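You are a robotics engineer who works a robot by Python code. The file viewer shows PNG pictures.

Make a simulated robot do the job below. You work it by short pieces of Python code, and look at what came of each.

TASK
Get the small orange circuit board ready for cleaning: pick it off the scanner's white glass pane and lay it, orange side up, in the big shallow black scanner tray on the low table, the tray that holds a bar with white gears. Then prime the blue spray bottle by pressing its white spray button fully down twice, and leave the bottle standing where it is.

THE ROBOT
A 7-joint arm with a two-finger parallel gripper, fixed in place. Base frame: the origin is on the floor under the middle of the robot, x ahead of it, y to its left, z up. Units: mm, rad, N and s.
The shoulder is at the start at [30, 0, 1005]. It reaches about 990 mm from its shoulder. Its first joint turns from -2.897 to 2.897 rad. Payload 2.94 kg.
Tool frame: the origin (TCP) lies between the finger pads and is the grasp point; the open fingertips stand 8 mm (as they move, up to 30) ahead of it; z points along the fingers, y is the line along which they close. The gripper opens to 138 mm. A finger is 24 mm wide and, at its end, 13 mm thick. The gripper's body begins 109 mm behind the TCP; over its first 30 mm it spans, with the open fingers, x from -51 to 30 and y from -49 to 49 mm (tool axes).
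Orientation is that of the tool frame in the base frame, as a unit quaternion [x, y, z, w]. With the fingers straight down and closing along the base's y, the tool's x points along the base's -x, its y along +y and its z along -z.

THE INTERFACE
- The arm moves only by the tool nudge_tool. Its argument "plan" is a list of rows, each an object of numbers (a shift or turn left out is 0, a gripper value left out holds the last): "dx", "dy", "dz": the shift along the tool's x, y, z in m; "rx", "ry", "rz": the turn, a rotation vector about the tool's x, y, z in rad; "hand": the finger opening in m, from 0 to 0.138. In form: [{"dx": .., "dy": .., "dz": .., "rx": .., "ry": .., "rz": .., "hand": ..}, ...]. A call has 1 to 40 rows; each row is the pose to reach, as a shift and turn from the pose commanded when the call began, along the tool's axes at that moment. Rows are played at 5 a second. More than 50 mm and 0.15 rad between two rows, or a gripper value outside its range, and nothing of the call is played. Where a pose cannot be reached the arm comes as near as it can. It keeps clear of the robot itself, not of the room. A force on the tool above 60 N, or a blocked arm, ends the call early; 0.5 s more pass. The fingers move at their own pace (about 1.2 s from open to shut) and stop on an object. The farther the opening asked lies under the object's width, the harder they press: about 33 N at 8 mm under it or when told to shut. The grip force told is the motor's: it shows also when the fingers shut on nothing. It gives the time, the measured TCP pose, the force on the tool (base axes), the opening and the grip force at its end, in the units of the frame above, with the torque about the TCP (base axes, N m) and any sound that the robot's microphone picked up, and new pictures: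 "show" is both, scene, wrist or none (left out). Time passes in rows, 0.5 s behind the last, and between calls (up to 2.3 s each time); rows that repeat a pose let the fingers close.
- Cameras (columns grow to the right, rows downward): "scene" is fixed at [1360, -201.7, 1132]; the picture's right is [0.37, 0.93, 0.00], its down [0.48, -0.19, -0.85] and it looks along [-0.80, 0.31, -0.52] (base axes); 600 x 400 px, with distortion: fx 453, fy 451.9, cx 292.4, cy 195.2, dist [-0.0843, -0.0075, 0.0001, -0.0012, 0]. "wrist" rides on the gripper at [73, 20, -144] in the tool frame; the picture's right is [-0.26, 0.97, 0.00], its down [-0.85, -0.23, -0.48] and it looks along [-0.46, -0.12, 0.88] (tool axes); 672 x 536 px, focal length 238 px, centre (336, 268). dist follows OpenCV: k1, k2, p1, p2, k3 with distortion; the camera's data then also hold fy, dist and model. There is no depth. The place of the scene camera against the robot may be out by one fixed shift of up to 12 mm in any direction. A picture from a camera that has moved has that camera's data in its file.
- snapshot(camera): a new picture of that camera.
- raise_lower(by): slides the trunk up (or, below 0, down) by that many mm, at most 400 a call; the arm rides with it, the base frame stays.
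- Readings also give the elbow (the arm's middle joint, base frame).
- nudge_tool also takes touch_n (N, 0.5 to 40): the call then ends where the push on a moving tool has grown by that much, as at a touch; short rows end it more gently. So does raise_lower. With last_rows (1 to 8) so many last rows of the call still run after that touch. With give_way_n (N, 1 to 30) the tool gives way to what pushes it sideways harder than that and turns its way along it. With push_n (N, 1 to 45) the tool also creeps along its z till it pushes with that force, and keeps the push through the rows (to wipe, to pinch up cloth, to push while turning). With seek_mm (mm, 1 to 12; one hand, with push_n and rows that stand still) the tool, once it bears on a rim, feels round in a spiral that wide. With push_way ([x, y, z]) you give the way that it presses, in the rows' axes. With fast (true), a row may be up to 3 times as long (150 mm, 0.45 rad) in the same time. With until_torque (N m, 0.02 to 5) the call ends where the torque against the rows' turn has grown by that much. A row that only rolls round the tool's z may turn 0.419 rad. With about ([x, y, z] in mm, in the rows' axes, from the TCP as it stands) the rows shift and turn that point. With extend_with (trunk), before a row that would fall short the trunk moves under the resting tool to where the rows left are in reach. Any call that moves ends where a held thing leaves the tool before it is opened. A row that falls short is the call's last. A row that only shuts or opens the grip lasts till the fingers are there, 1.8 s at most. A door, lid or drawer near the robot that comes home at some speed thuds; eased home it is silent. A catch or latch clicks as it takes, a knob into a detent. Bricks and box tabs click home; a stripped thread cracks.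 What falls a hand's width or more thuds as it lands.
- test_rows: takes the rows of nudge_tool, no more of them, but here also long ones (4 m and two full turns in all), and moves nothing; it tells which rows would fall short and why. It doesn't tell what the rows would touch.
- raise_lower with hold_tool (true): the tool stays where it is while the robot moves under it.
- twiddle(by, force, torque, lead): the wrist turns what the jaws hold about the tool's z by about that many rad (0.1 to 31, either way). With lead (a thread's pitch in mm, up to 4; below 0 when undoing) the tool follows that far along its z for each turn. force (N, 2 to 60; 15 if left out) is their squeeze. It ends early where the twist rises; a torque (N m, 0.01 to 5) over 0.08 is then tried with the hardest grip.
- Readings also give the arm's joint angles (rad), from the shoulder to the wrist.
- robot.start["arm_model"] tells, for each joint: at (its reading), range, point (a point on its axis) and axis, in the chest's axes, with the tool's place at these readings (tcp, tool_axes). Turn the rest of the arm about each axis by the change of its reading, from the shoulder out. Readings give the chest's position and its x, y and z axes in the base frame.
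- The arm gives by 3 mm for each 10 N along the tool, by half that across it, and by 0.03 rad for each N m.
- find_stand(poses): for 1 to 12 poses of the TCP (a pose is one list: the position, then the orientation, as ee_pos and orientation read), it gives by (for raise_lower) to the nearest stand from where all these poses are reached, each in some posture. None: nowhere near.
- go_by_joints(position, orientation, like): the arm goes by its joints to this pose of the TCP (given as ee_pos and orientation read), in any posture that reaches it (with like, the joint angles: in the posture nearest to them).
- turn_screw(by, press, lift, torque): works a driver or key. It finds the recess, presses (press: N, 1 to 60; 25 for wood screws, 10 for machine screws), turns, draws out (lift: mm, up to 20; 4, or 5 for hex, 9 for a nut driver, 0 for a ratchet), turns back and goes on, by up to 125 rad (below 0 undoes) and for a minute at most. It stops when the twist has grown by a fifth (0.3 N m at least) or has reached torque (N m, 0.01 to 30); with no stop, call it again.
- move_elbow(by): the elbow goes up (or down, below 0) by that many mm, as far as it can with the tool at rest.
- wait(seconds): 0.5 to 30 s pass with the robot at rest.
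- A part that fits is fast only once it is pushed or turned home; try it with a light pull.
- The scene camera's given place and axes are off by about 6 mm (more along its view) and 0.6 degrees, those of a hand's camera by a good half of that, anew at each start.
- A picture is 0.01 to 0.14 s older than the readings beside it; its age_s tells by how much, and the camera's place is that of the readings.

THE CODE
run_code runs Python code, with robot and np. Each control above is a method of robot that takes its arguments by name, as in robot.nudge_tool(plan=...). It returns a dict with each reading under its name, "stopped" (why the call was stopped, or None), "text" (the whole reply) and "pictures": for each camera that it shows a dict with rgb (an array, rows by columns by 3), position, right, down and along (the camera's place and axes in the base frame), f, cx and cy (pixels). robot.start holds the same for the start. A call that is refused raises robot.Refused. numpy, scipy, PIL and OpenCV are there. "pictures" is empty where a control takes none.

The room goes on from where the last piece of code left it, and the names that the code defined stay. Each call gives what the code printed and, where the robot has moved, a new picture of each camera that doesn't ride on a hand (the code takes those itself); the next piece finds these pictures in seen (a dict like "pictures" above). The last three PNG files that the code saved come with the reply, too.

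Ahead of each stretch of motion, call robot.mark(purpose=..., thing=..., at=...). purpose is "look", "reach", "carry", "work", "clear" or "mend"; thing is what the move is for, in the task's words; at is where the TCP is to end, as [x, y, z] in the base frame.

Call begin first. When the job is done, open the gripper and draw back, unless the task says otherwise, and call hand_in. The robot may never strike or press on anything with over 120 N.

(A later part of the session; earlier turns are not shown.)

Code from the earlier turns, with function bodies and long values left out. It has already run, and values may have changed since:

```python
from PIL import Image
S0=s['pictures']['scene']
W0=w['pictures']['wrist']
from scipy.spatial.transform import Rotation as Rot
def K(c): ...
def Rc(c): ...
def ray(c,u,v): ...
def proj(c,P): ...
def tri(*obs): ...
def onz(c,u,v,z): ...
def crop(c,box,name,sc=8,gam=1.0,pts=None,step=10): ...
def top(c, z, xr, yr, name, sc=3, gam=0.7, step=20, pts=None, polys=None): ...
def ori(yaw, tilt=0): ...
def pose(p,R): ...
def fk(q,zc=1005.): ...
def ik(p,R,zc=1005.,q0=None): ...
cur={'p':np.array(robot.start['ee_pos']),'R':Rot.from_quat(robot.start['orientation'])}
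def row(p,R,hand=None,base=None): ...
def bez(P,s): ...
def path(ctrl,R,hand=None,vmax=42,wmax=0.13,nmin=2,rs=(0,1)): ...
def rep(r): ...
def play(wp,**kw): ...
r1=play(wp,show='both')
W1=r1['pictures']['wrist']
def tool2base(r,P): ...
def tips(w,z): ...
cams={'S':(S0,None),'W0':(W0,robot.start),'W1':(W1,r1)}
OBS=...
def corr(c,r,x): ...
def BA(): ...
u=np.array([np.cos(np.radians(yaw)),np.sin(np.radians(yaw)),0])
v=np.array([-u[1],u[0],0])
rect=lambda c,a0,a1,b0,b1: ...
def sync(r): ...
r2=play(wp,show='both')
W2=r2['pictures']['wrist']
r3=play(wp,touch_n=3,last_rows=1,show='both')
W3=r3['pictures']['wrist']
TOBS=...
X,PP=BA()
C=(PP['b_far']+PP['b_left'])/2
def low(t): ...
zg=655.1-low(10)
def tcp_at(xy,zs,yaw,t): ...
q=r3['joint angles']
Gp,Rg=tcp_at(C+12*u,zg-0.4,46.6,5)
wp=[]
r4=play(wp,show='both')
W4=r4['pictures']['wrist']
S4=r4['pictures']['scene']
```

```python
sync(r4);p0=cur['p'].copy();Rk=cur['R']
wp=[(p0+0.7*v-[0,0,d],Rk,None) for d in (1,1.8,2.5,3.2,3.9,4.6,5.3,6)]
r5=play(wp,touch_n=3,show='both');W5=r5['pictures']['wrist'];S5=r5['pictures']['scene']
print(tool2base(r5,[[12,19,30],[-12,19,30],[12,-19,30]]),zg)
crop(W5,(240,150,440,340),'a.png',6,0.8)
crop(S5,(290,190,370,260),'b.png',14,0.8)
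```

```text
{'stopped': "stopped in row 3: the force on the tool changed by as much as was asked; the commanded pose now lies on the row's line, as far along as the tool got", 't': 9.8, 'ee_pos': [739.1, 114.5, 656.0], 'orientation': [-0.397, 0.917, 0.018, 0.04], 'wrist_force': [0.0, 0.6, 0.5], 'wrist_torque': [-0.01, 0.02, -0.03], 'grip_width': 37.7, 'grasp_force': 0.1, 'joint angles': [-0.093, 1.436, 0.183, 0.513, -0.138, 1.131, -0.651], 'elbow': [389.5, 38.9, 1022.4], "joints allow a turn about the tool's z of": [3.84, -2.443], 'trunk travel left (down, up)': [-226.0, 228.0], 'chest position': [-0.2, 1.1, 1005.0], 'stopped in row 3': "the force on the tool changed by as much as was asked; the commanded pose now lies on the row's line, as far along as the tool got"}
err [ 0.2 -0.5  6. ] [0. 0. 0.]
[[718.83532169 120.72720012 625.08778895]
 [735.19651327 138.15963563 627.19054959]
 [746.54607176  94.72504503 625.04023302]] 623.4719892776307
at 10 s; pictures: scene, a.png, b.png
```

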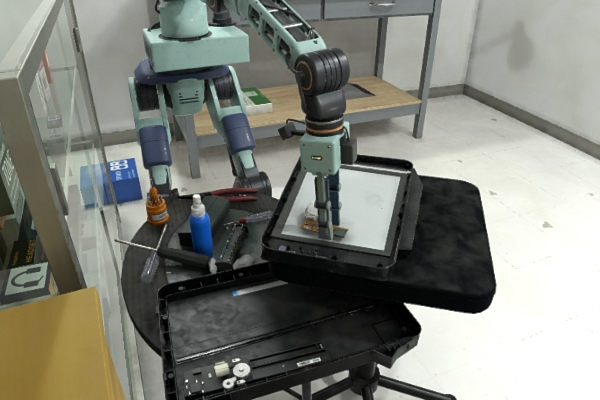

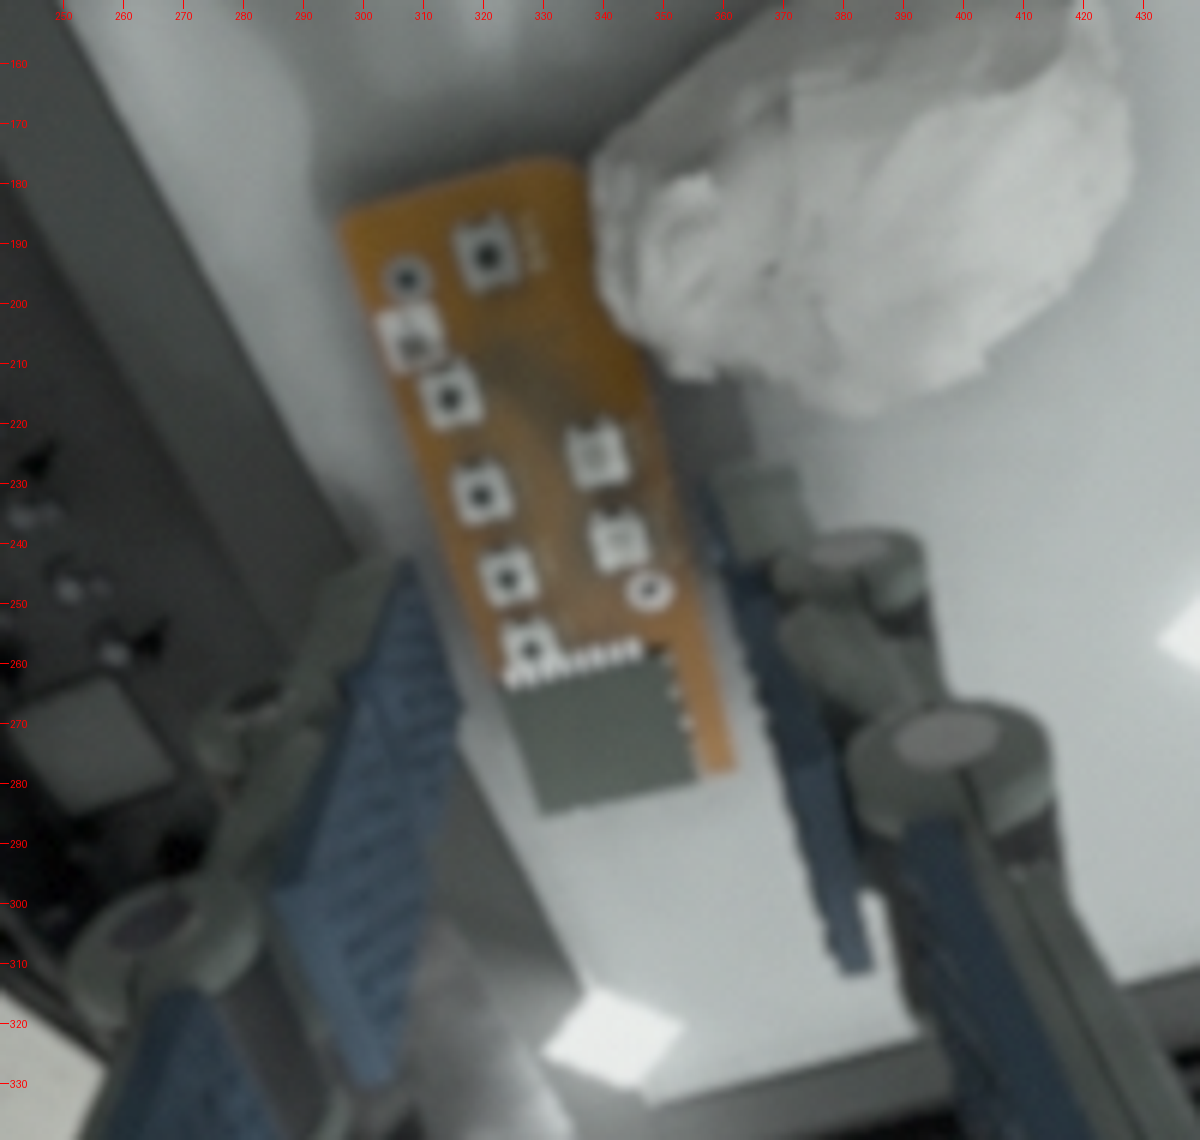

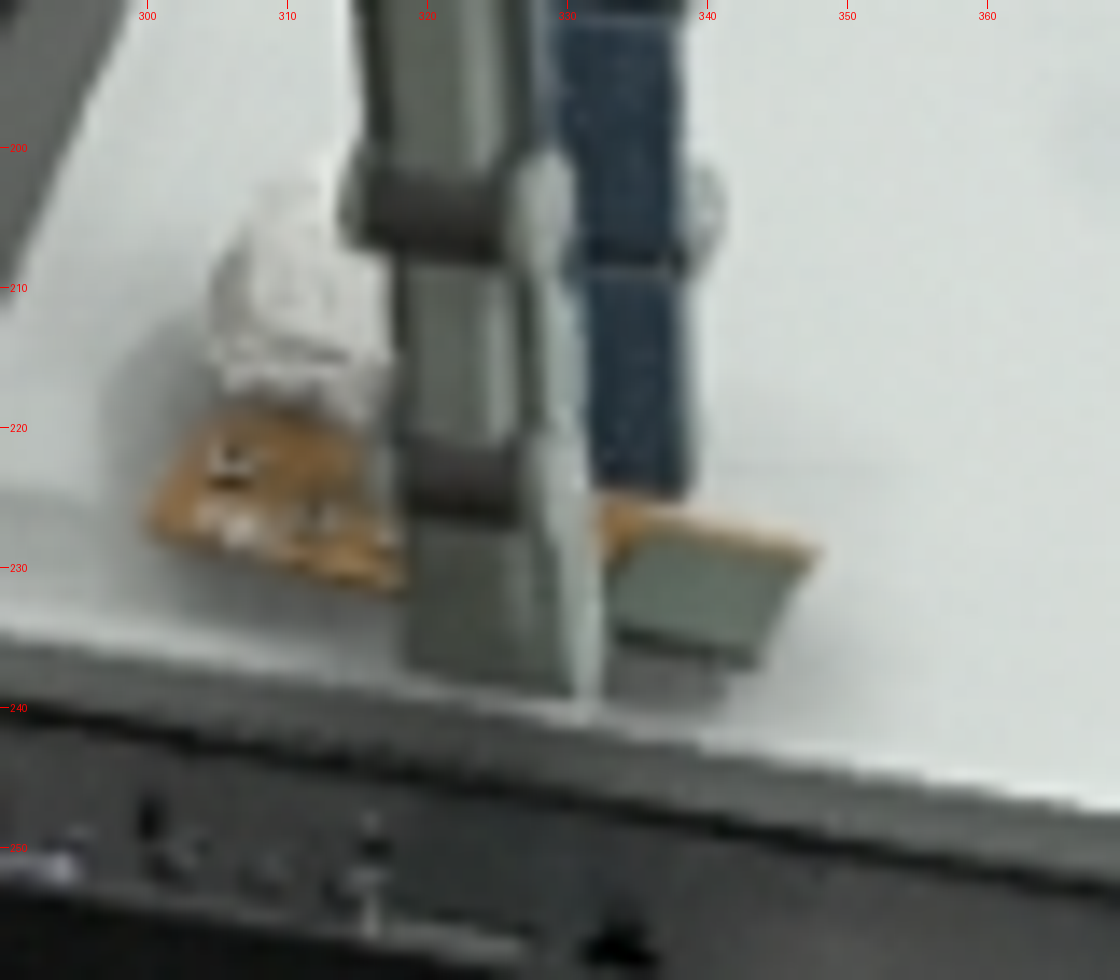

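```python
sync(r5);p0=cur['p'].copy();Rk=cur['R'];zg=625.05
wp=[(p0+0.4*v-[0,0,0.5],Rk,h) for h in (33,28,23,23)]
r6=play(wp,show='both');W6=r6['pictures']['wrist'];S6=r6['pictures']['scene']
crop(W6,(240,150,440,340),'a.png',6,0.8)
crop(S6,(290,190,370,260),'b.png',14,0.8)
```

```text
{'stopped': None, 't': 11.7, 'ee_pos': [738.8, 114.8, 654.4], 'orientation': [-0.397, 0.917, 0.018, 0.04], 'wrist_force': [-1.0, 0.5, 2.8], 'mean force': [-0.02, 0.1, 2.17], 'wrist_torque': [0.0, -0.02, 0.02], 'grip_width': 30.0, 'grasp_force': 24.9, 'joint angles': [-0.093, 1.428, 0.183, 0.532, -0.14, 1.119, -0.648], 'elbow': [390.0, 37.7, 1024.0], "joints allow a turn about the tool's z of": [3.84, -2.443], 'trunk travel left (down, up)': [-226.0, 228.0], 'chest position': [-0.3, 1.1, 1005.0]}
err [-0.   0.  -1.1] [0. 0. 0.]
at 12 s; pictures: scene, a.png, b.png
```

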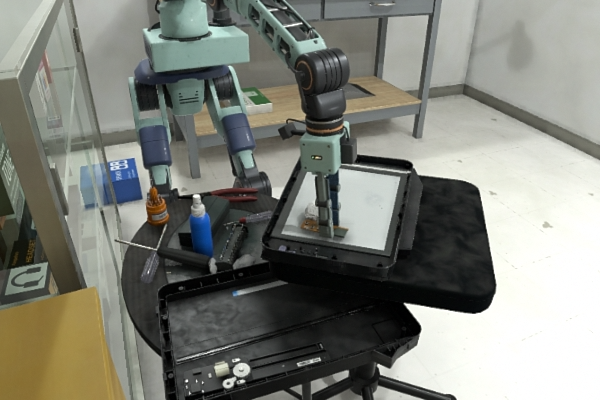

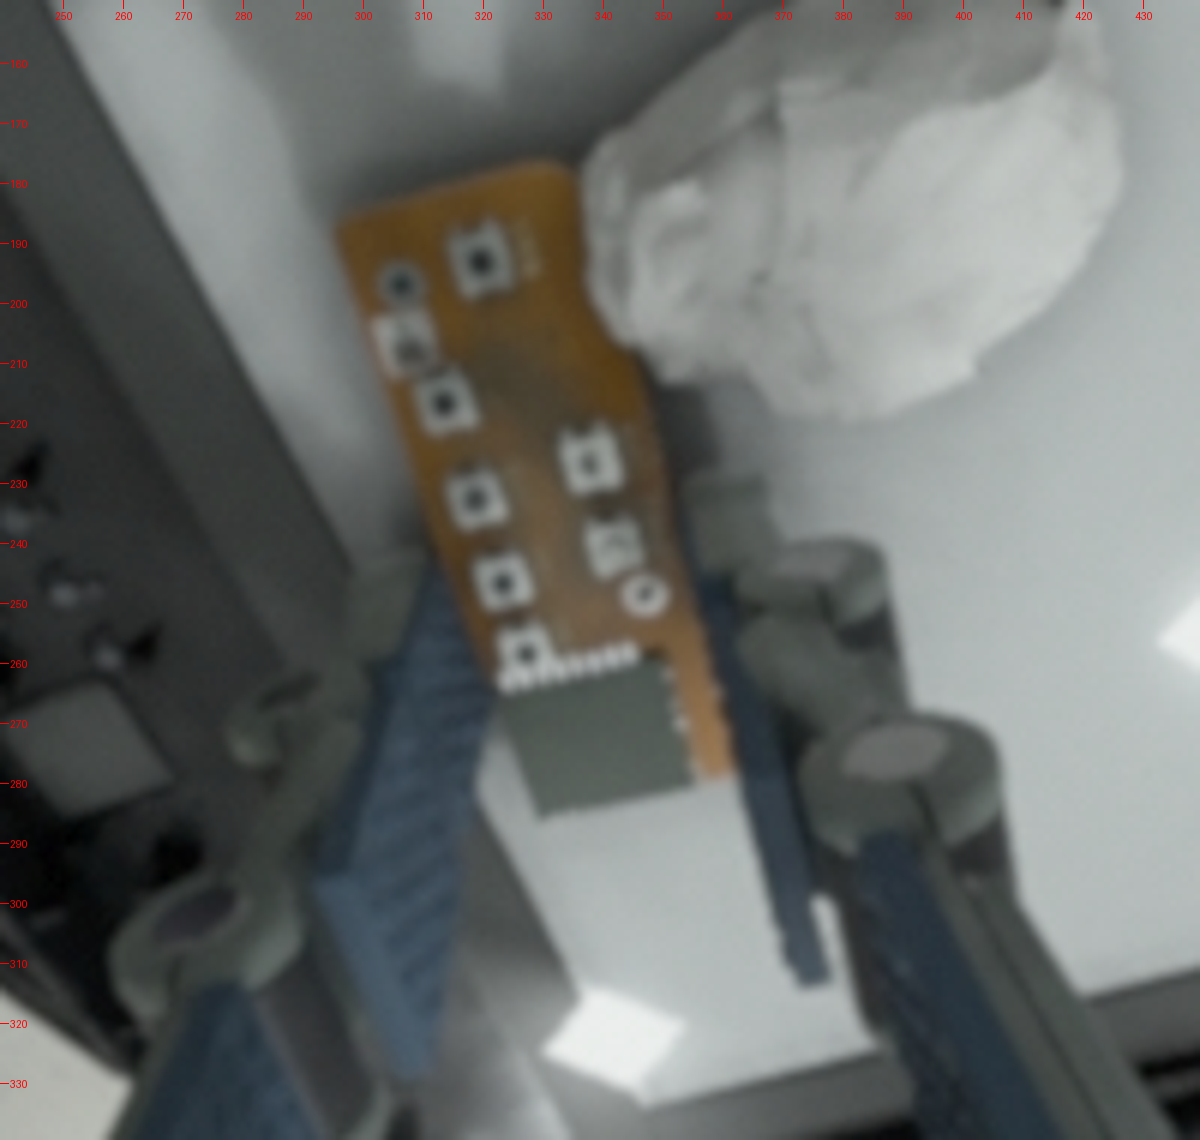

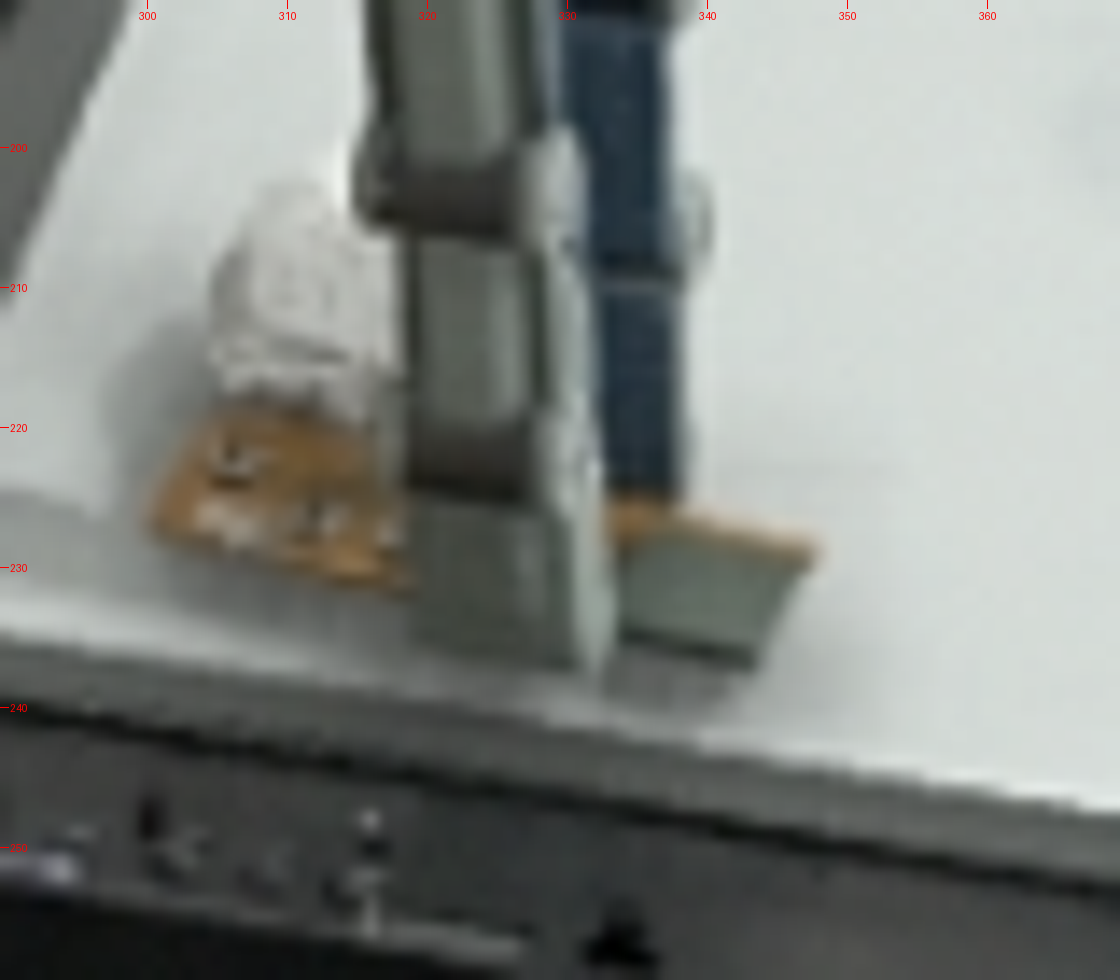

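```python
sync(r6);p0=cur['p'].copy();Rk=cur['R'];zgrip=p0[2]
Pp,Rp=tcp_at((750,-100),494,25,5)
robot.mark(purpose='carry',thing='small orange circuit board',at=Pp.round(1).tolist())
wp=path([p0-9*v+[0,0,7],p0-9*v+[0,0,25],p0+[3,-14,48]],Rk,None,vmax=12)
print(robot.test_rows(plan=[row(*w) for w in wp])['text'])
r7=play(wp,show='both');W7=r7['pictures']['wrist'];S7=r7['pictures']['scene']
crop(W7,(240,150,440,340),'a.png',6,0.8)
crop(S7,(275,175,365,255),'b.png',12,0.8)
```

```text
every row is in reach
{'stopped': None, 't': 13.4, 'ee_pos': [742.0, 99.8, 702.6], 'orientation': [-0.397, 0.917, 0.018, 0.04], 'wrist_force': [-0.2, 0.1, -0.3], 'wrist_torque': [-0.01, 0.0, -0.01], 'grip_width': 30.0, 'grasp_force': 24.7, 'joint angles': [-0.068, 1.339, 0.187, 0.572, -0.134, 1.168, -0.663], 'elbow': [387.6, 29.5, 1054.3], "joints allow a turn about the tool's z of": [3.84, -2.443], 'trunk travel left (down, up)': [-226.0, 228.0], 'chest position': [-0.2, 1.1, 1005.0]}
err [ 0.2 -1.   0.2] [ 0. -0.  0.]
at 13 s; pictures: scene, a.png, b.png
```

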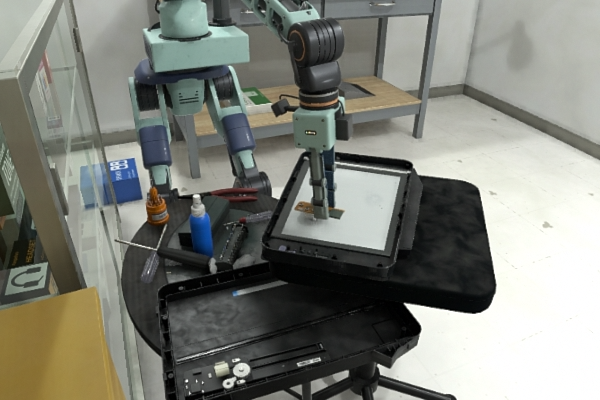

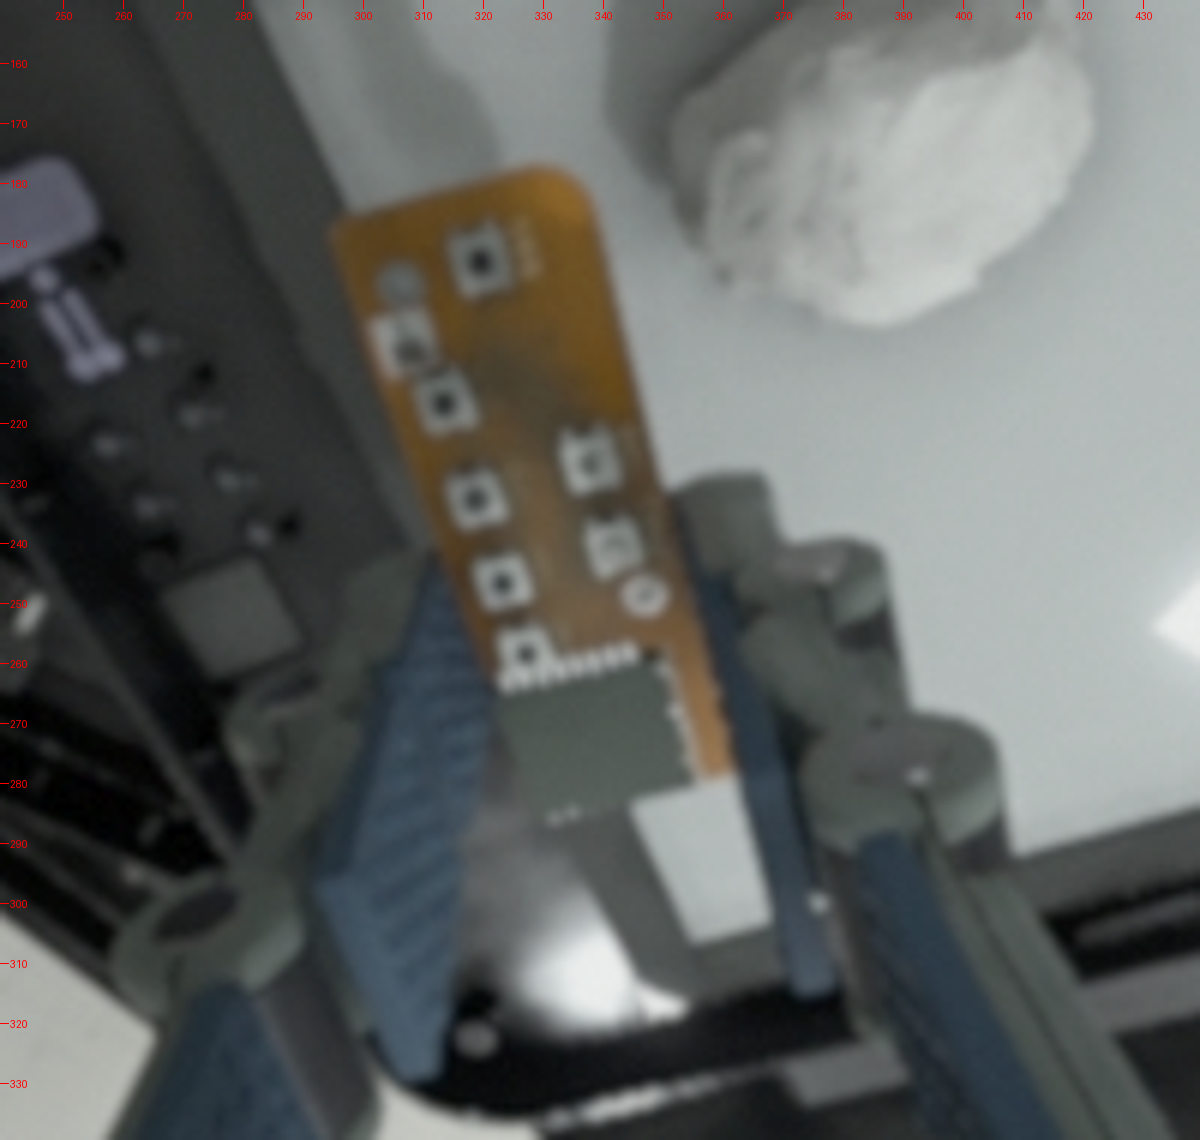

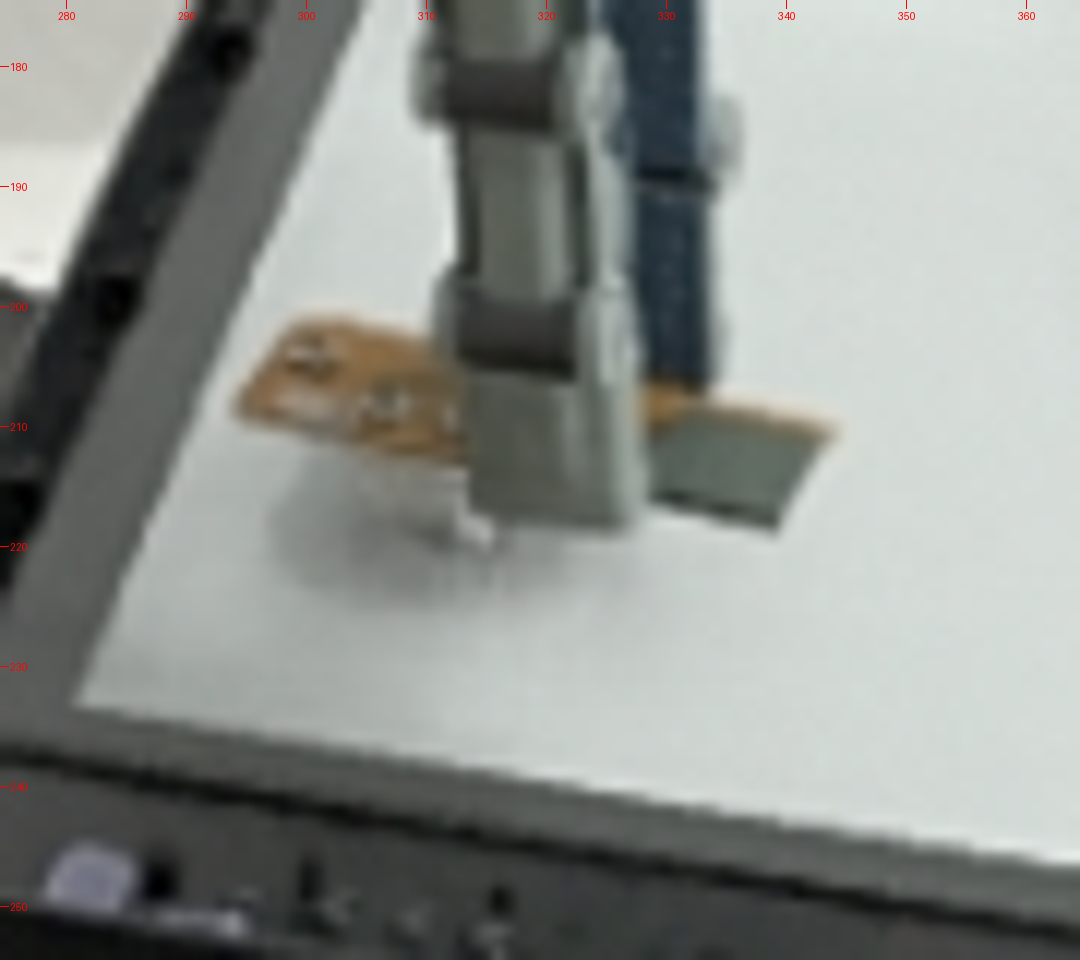

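```python
Sc=corr(S0,None,X);W0c=corr(W0,robot.start,X);W7c=corr(W7,r7,X);W1c=corr(W1,r1,X)
print('knee',tri((Sc,250,186),(W0c,210,105)))
print('table edge',[onz(W0c,*p,490) for p in((170,186),(220,197),(255,225),(120,205))])
print('table foot',onz(W0c,268,190,10),'chair feet',onz(W0c,301,203,20),onz(W0c,367,206,20))
top(W7c,636,(620,860),(-100,140),'a.png',4,0.5)
top(W7c,494,(600,900),(-260,40),'b.png',3,0.5)
Pp,Rp=tcp_at((751,-115),494,5,5)
for zc in (880,850,830):print(zc,ik(Pp,Rp,zc,r7['joint angles']))
wp=path([[742,20,706],[Pp[0],Pp[1]+10,708],[Pp[0],Pp[1],700]],Rp,None,vmax=32)
print(Pp,len(wp),robot.test_rows(plan=[row(*w) for w in wp])['text'])
```

```text
knee (array([163. , 133. , 401.7]), [6.9, 6.9])
table edge [array([294.5,  16.5, 490. ]), array([344.4, 110.2, 490. ]), array([424.3, 158.2, 490. ]), array([ 300.7, -116.8,  490. ])]
table foot [406.5  67.2  10. ] chair feet [491.2 183.4  20. ] [576.6 448.5  20. ]
880 (array([ 0.19,  1.5 ,  0.1 ,  0.4 , -0.08,  1.17, -0.24]), 0.0)
850 (array([ 0.19,  1.42,  0.09,  0.46, -0.07,  1.17, -0.24]), 0.0)
830 (array([ 0.19,  1.38,  0.09,  0.49, -0.07,  1.19, -0.24]), 0.0)
[ 748.39527733 -115.2278837   524.93170986] 11 every row is in reach
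at 13 s; pictures: scene, a.png, b.png
```

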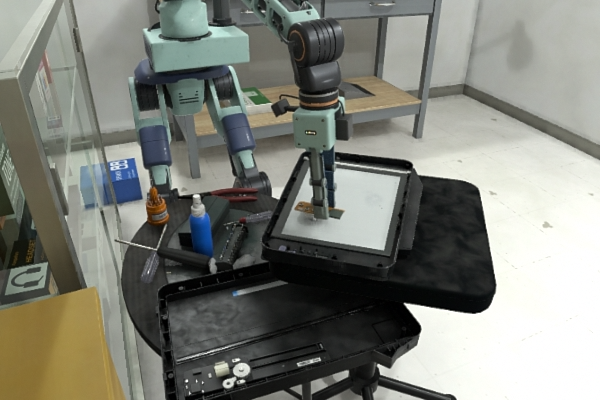

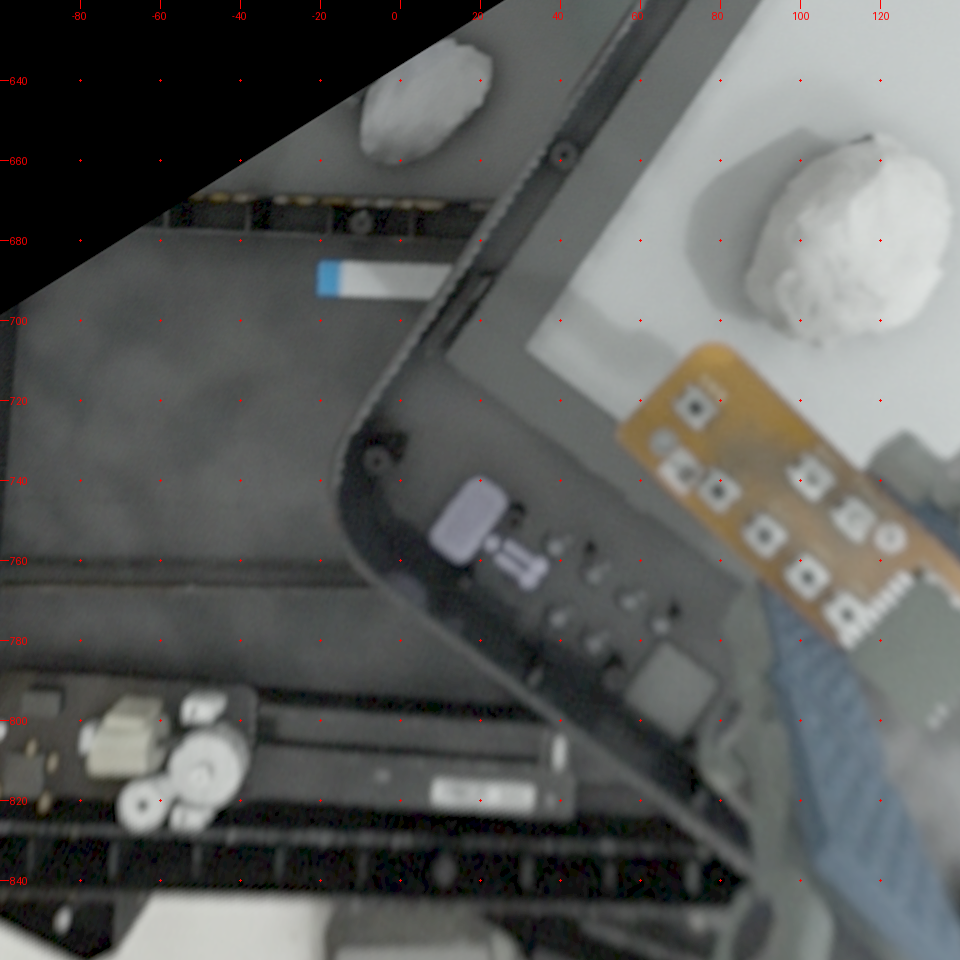

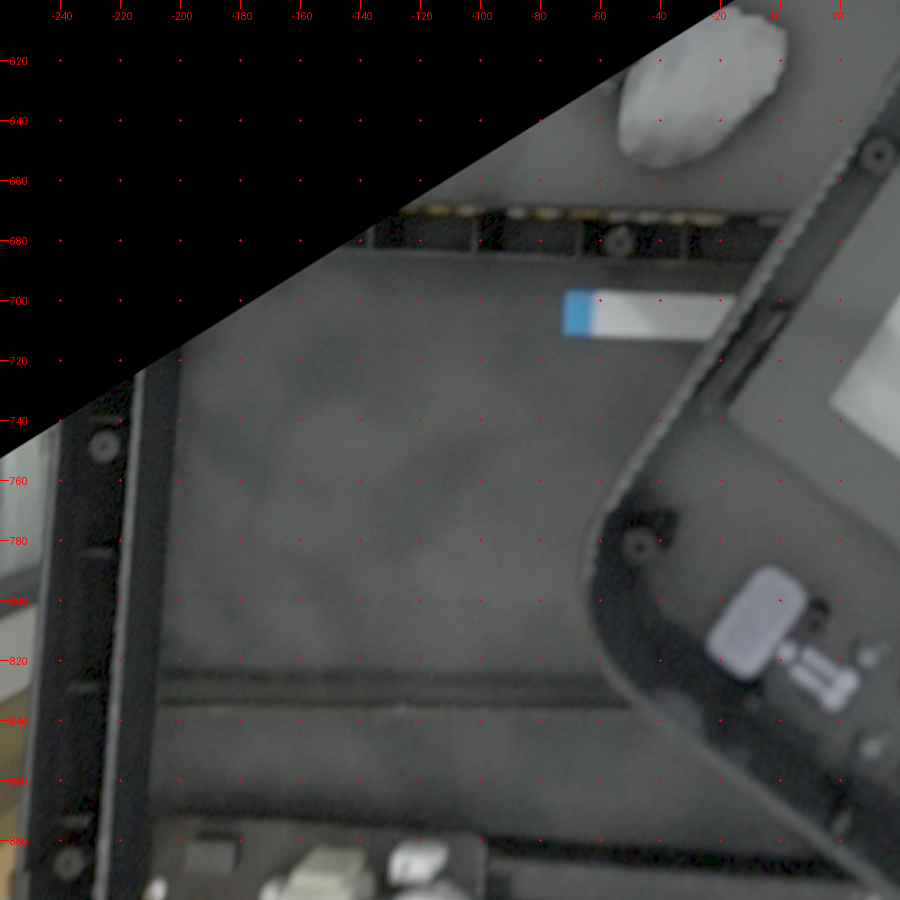

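```python
robot.mark(purpose='carry',thing='small orange circuit board',at=Pp.round(1).tolist())
wp=path([[742,20,708],[Pp[0],Pp[1]+5,712],[Pp[0],Pp[1],692]],Rp,None,vmax=30)
print(robot.test_rows(plan=[row(*w) for w in wp])['text'])
r8=play(wp,show='both');W8=r8['pictures']['wrist'];S8=r8['pictures']['scene']
Image.fromarray(((W8['rgb']/255.)**0.7*255).astype(np.uint8)).resize((1344,1072),Image.LANCZOS).save('w.png')
W8c=corr(W8,r8,X)
T6=Rot.from_quat(r6['orientation']);bt=T6.inv().apply(np.array(rect(C,-43.5,43.5,-15,15))-r6['ee_pos'])
top(W8c,494,(560,900),(-260,40),'b.png',3,0.5,polys=[tool2base(r8,bt)])
```

```text
every row is in reach
{'stopped': None, 't': 16.0, 'ee_pos': [747.0, -114.9, 691.2], 'orientation': [-0.042, 0.998, 0.002, 0.045], 'wrist_force': [-0.5, 0.4, 0.0], 'wrist_torque': [0.01, -0.01, -0.02], 'grip_width': 30.0, 'grasp_force': 24.7, 'joint angles': [0.183, 1.375, 0.063, 0.524, -0.04, 1.154, -0.244], 'elbow': [385.1, -64.1, 1041.5], "joints allow a turn about the tool's z of": [3.316, -2.793], 'trunk travel left (down, up)': [-226.0, 228.0], 'chest position': [0.1, 1.1, 1005.0]}
err [-1.4  0.3 -0.8] [ 0.0001 -0.0029  0.0031]
at 16 s; pictures: scene, w.png, b.png
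```

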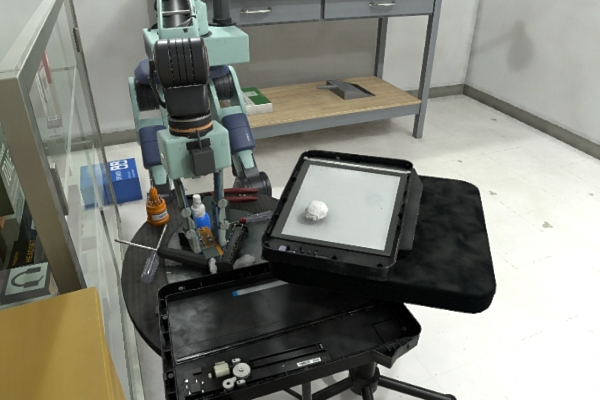

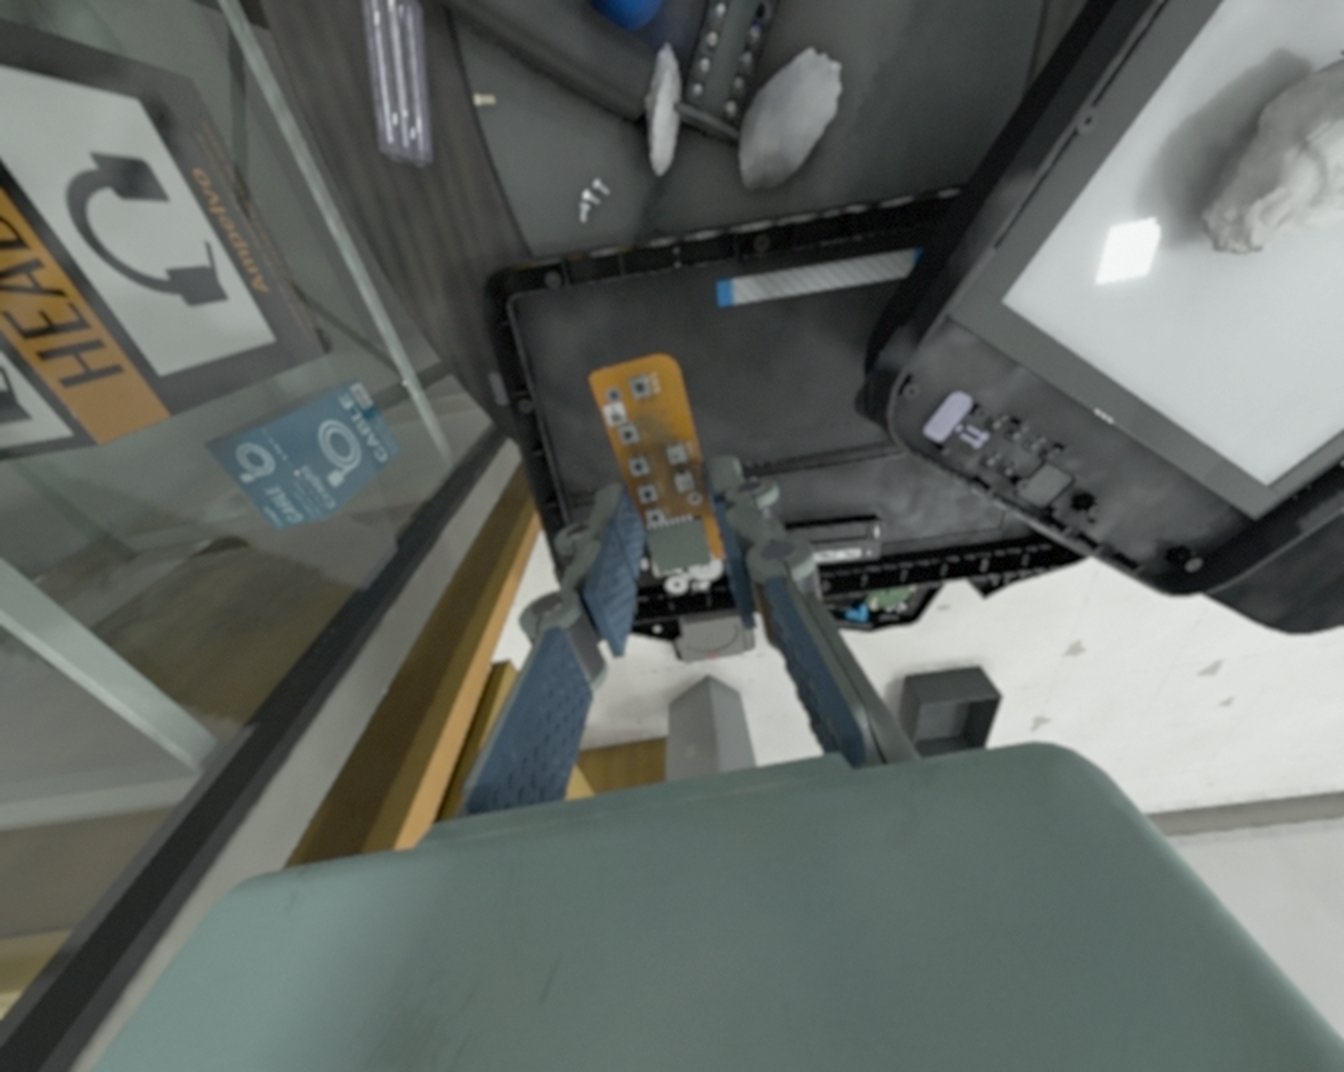

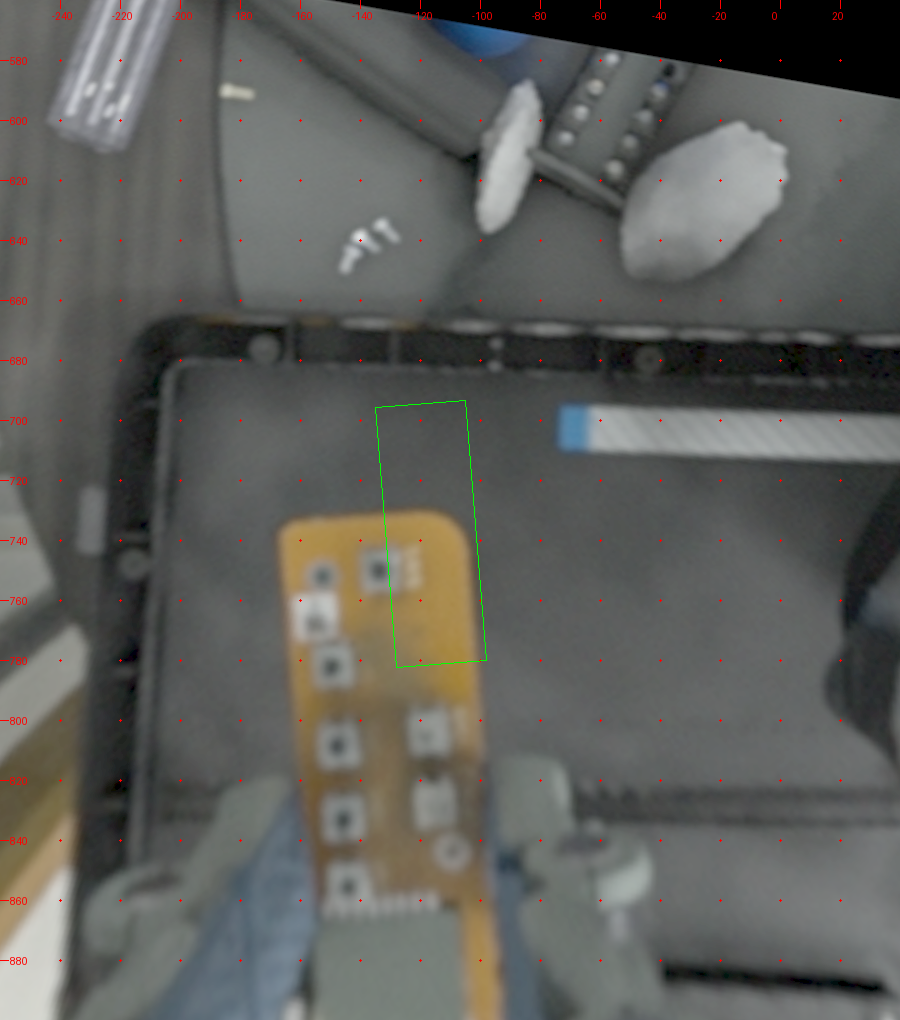

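```python
r9=robot.raise_lower(by=-148);rep(r9);sync(r9)
W9=robot.snapshot(camera='wrist')['pictures']['wrist'];S9=robot.snapshot(camera='scene')['pictures']['scene']
Image.fromarray(((W9['rgb']/255.)**0.7*255).astype(np.uint8)).resize((1344,1072),Image.LANCZOS).save('w.png')
W9c=corr(W9,r9,X)
top(W9c,494,(600,900),(-260,40),'b.png',3,0.5,polys=[tool2base(r9,bt)])
print(robot.test_rows(plan=[row(cur['p']-[0,0,28],cur['R'])])['text'])
```

```text
{'stopped': None, 't': 18.4, 'ee_pos': [747.0, -115.2, 543.2], 'orientation': [-0.042, 0.998, 0.002, 0.045], 'wrist_force': [0.7, -0.5, -1.0], 'wrist_torque': [0.04, 0.03, 0.01], 'grip_width': 30.0, 'grasp_force': 24.8, 'joint angles': [0.185, 1.379, 0.068, 0.517, -0.047, 1.159, -0.244], 'elbow': [383.7, -64.8, 893.3], 'trunk travel left (down, up)': [-78.0, 376.0], 'chest position': [0.9, 0.4, 859.4]}
every row is in reach
at 18 s; pictures: scene, w.png, b.png
```

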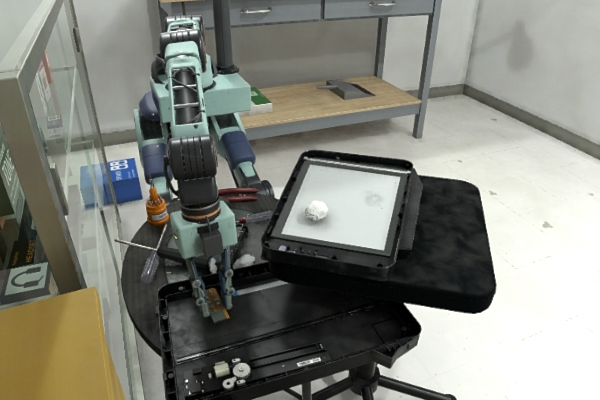

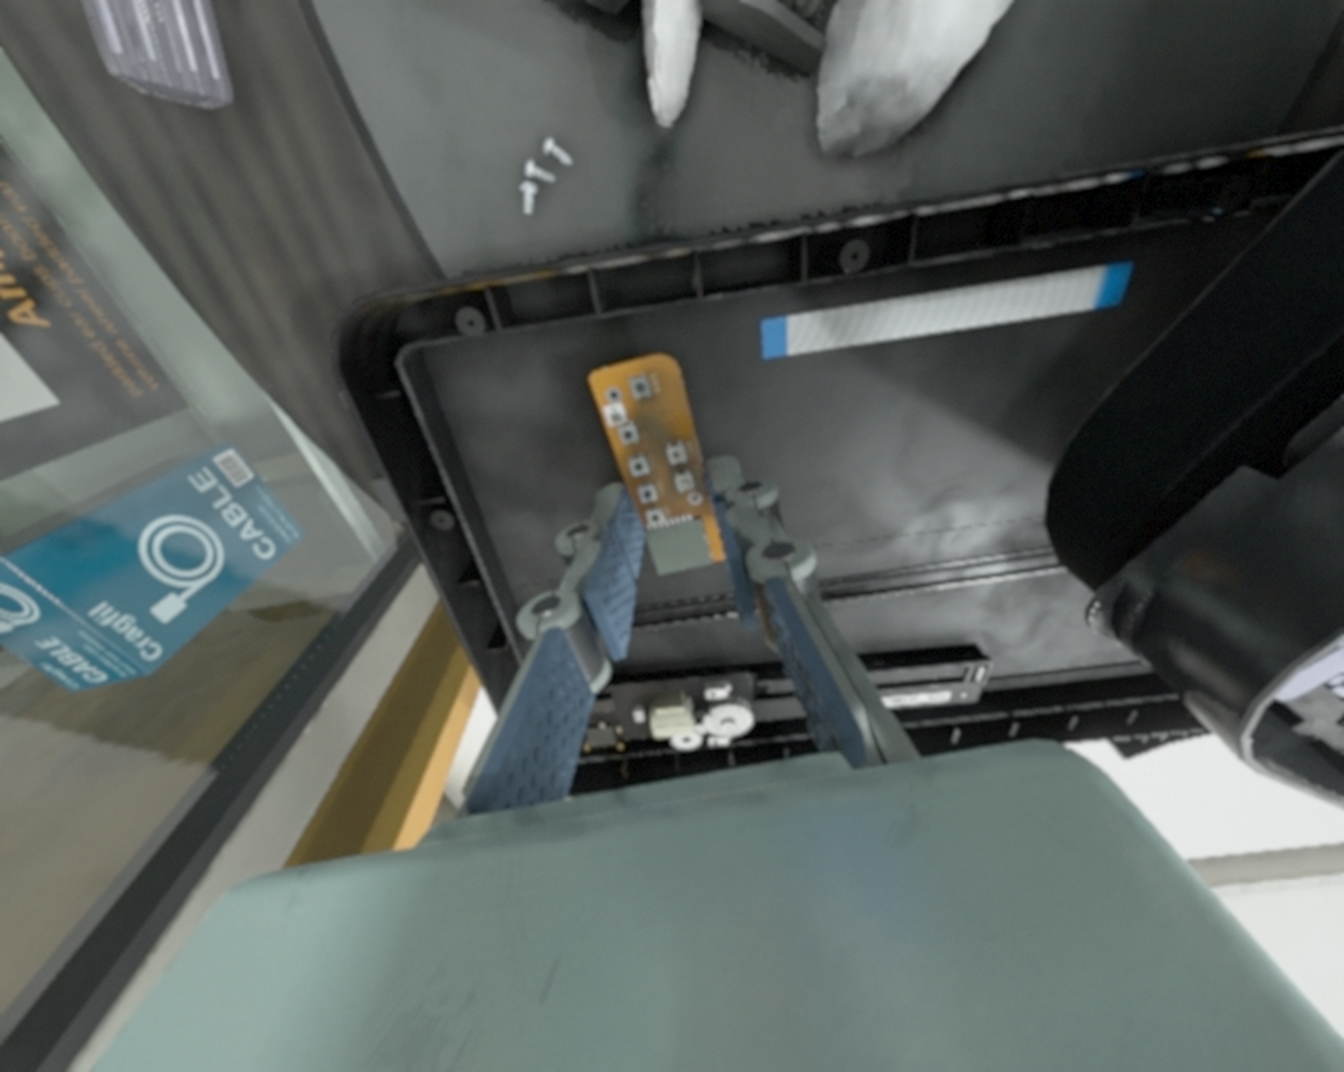

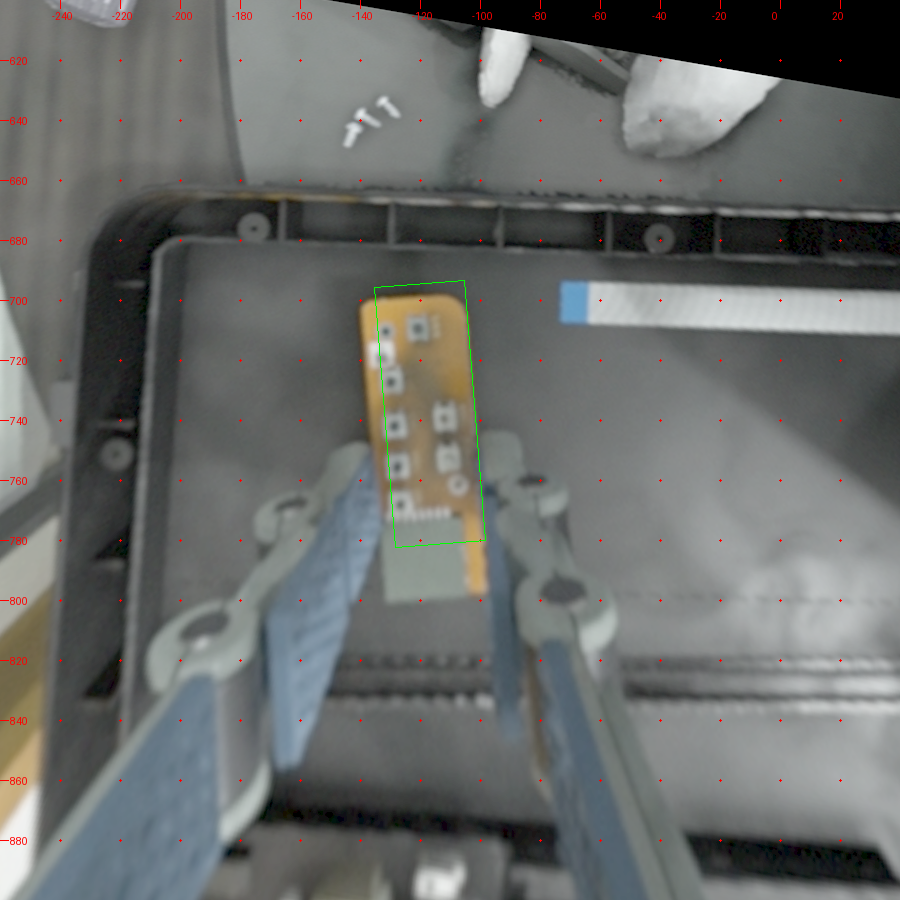

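```python
p0=cur['p'].copy();Rk=cur['R']
wp=[(p0+[min(2,d/6),0,-d],Rk,None) for d in (4,8.5,12.5,15,16.5,18,19.2,20.4,21.6,22.8,24,25.2,26.4,27.6)]
r10=play(wp,touch_n=3,show='both');W10=r10['pictures']['wrist'];S10=r10['pictures']['scene']
crop(W10,(240,150,440,340),'a.png',6,0.8)
crop(S10,(175,275,265,345),'b.png',12,0.6)
```

```text
{'stopped': "stopped in row 9: the force on the tool changed by as much as was asked; the commanded pose now lies on the row's line, as far along as the tool got", 't': 20.8, 'ee_pos': [749.1, -115.1, 523.5], 'orientation': [-0.042, 0.998, 0.002, 0.045], 'wrist_force': [0.2, 0.7, 0.6], 'wrist_torque': [0.03, 0.01, -0.02], 'grip_width': 30.0, 'grasp_force': 24.1, 'joint angles': [0.183, 1.433, 0.068, 0.459, -0.047, 1.162, -0.246], 'elbow': [385.3, -63.8, 870.4], "joints allow a turn about the tool's z of": [3.316, -2.793], 'trunk travel left (down, up)': [-78.0, 376.0], 'chest position': [0.8, 0.4, 859.3], 'stopped in row 9': "the force on the tool changed by as much as was asked; the commanded pose now lies on the row's line, as far along as the tool got"}
err [0.1 0.1 7.9] [0. 0. 0.]
at 21 s; pictures: scene, a.png, b.png
```

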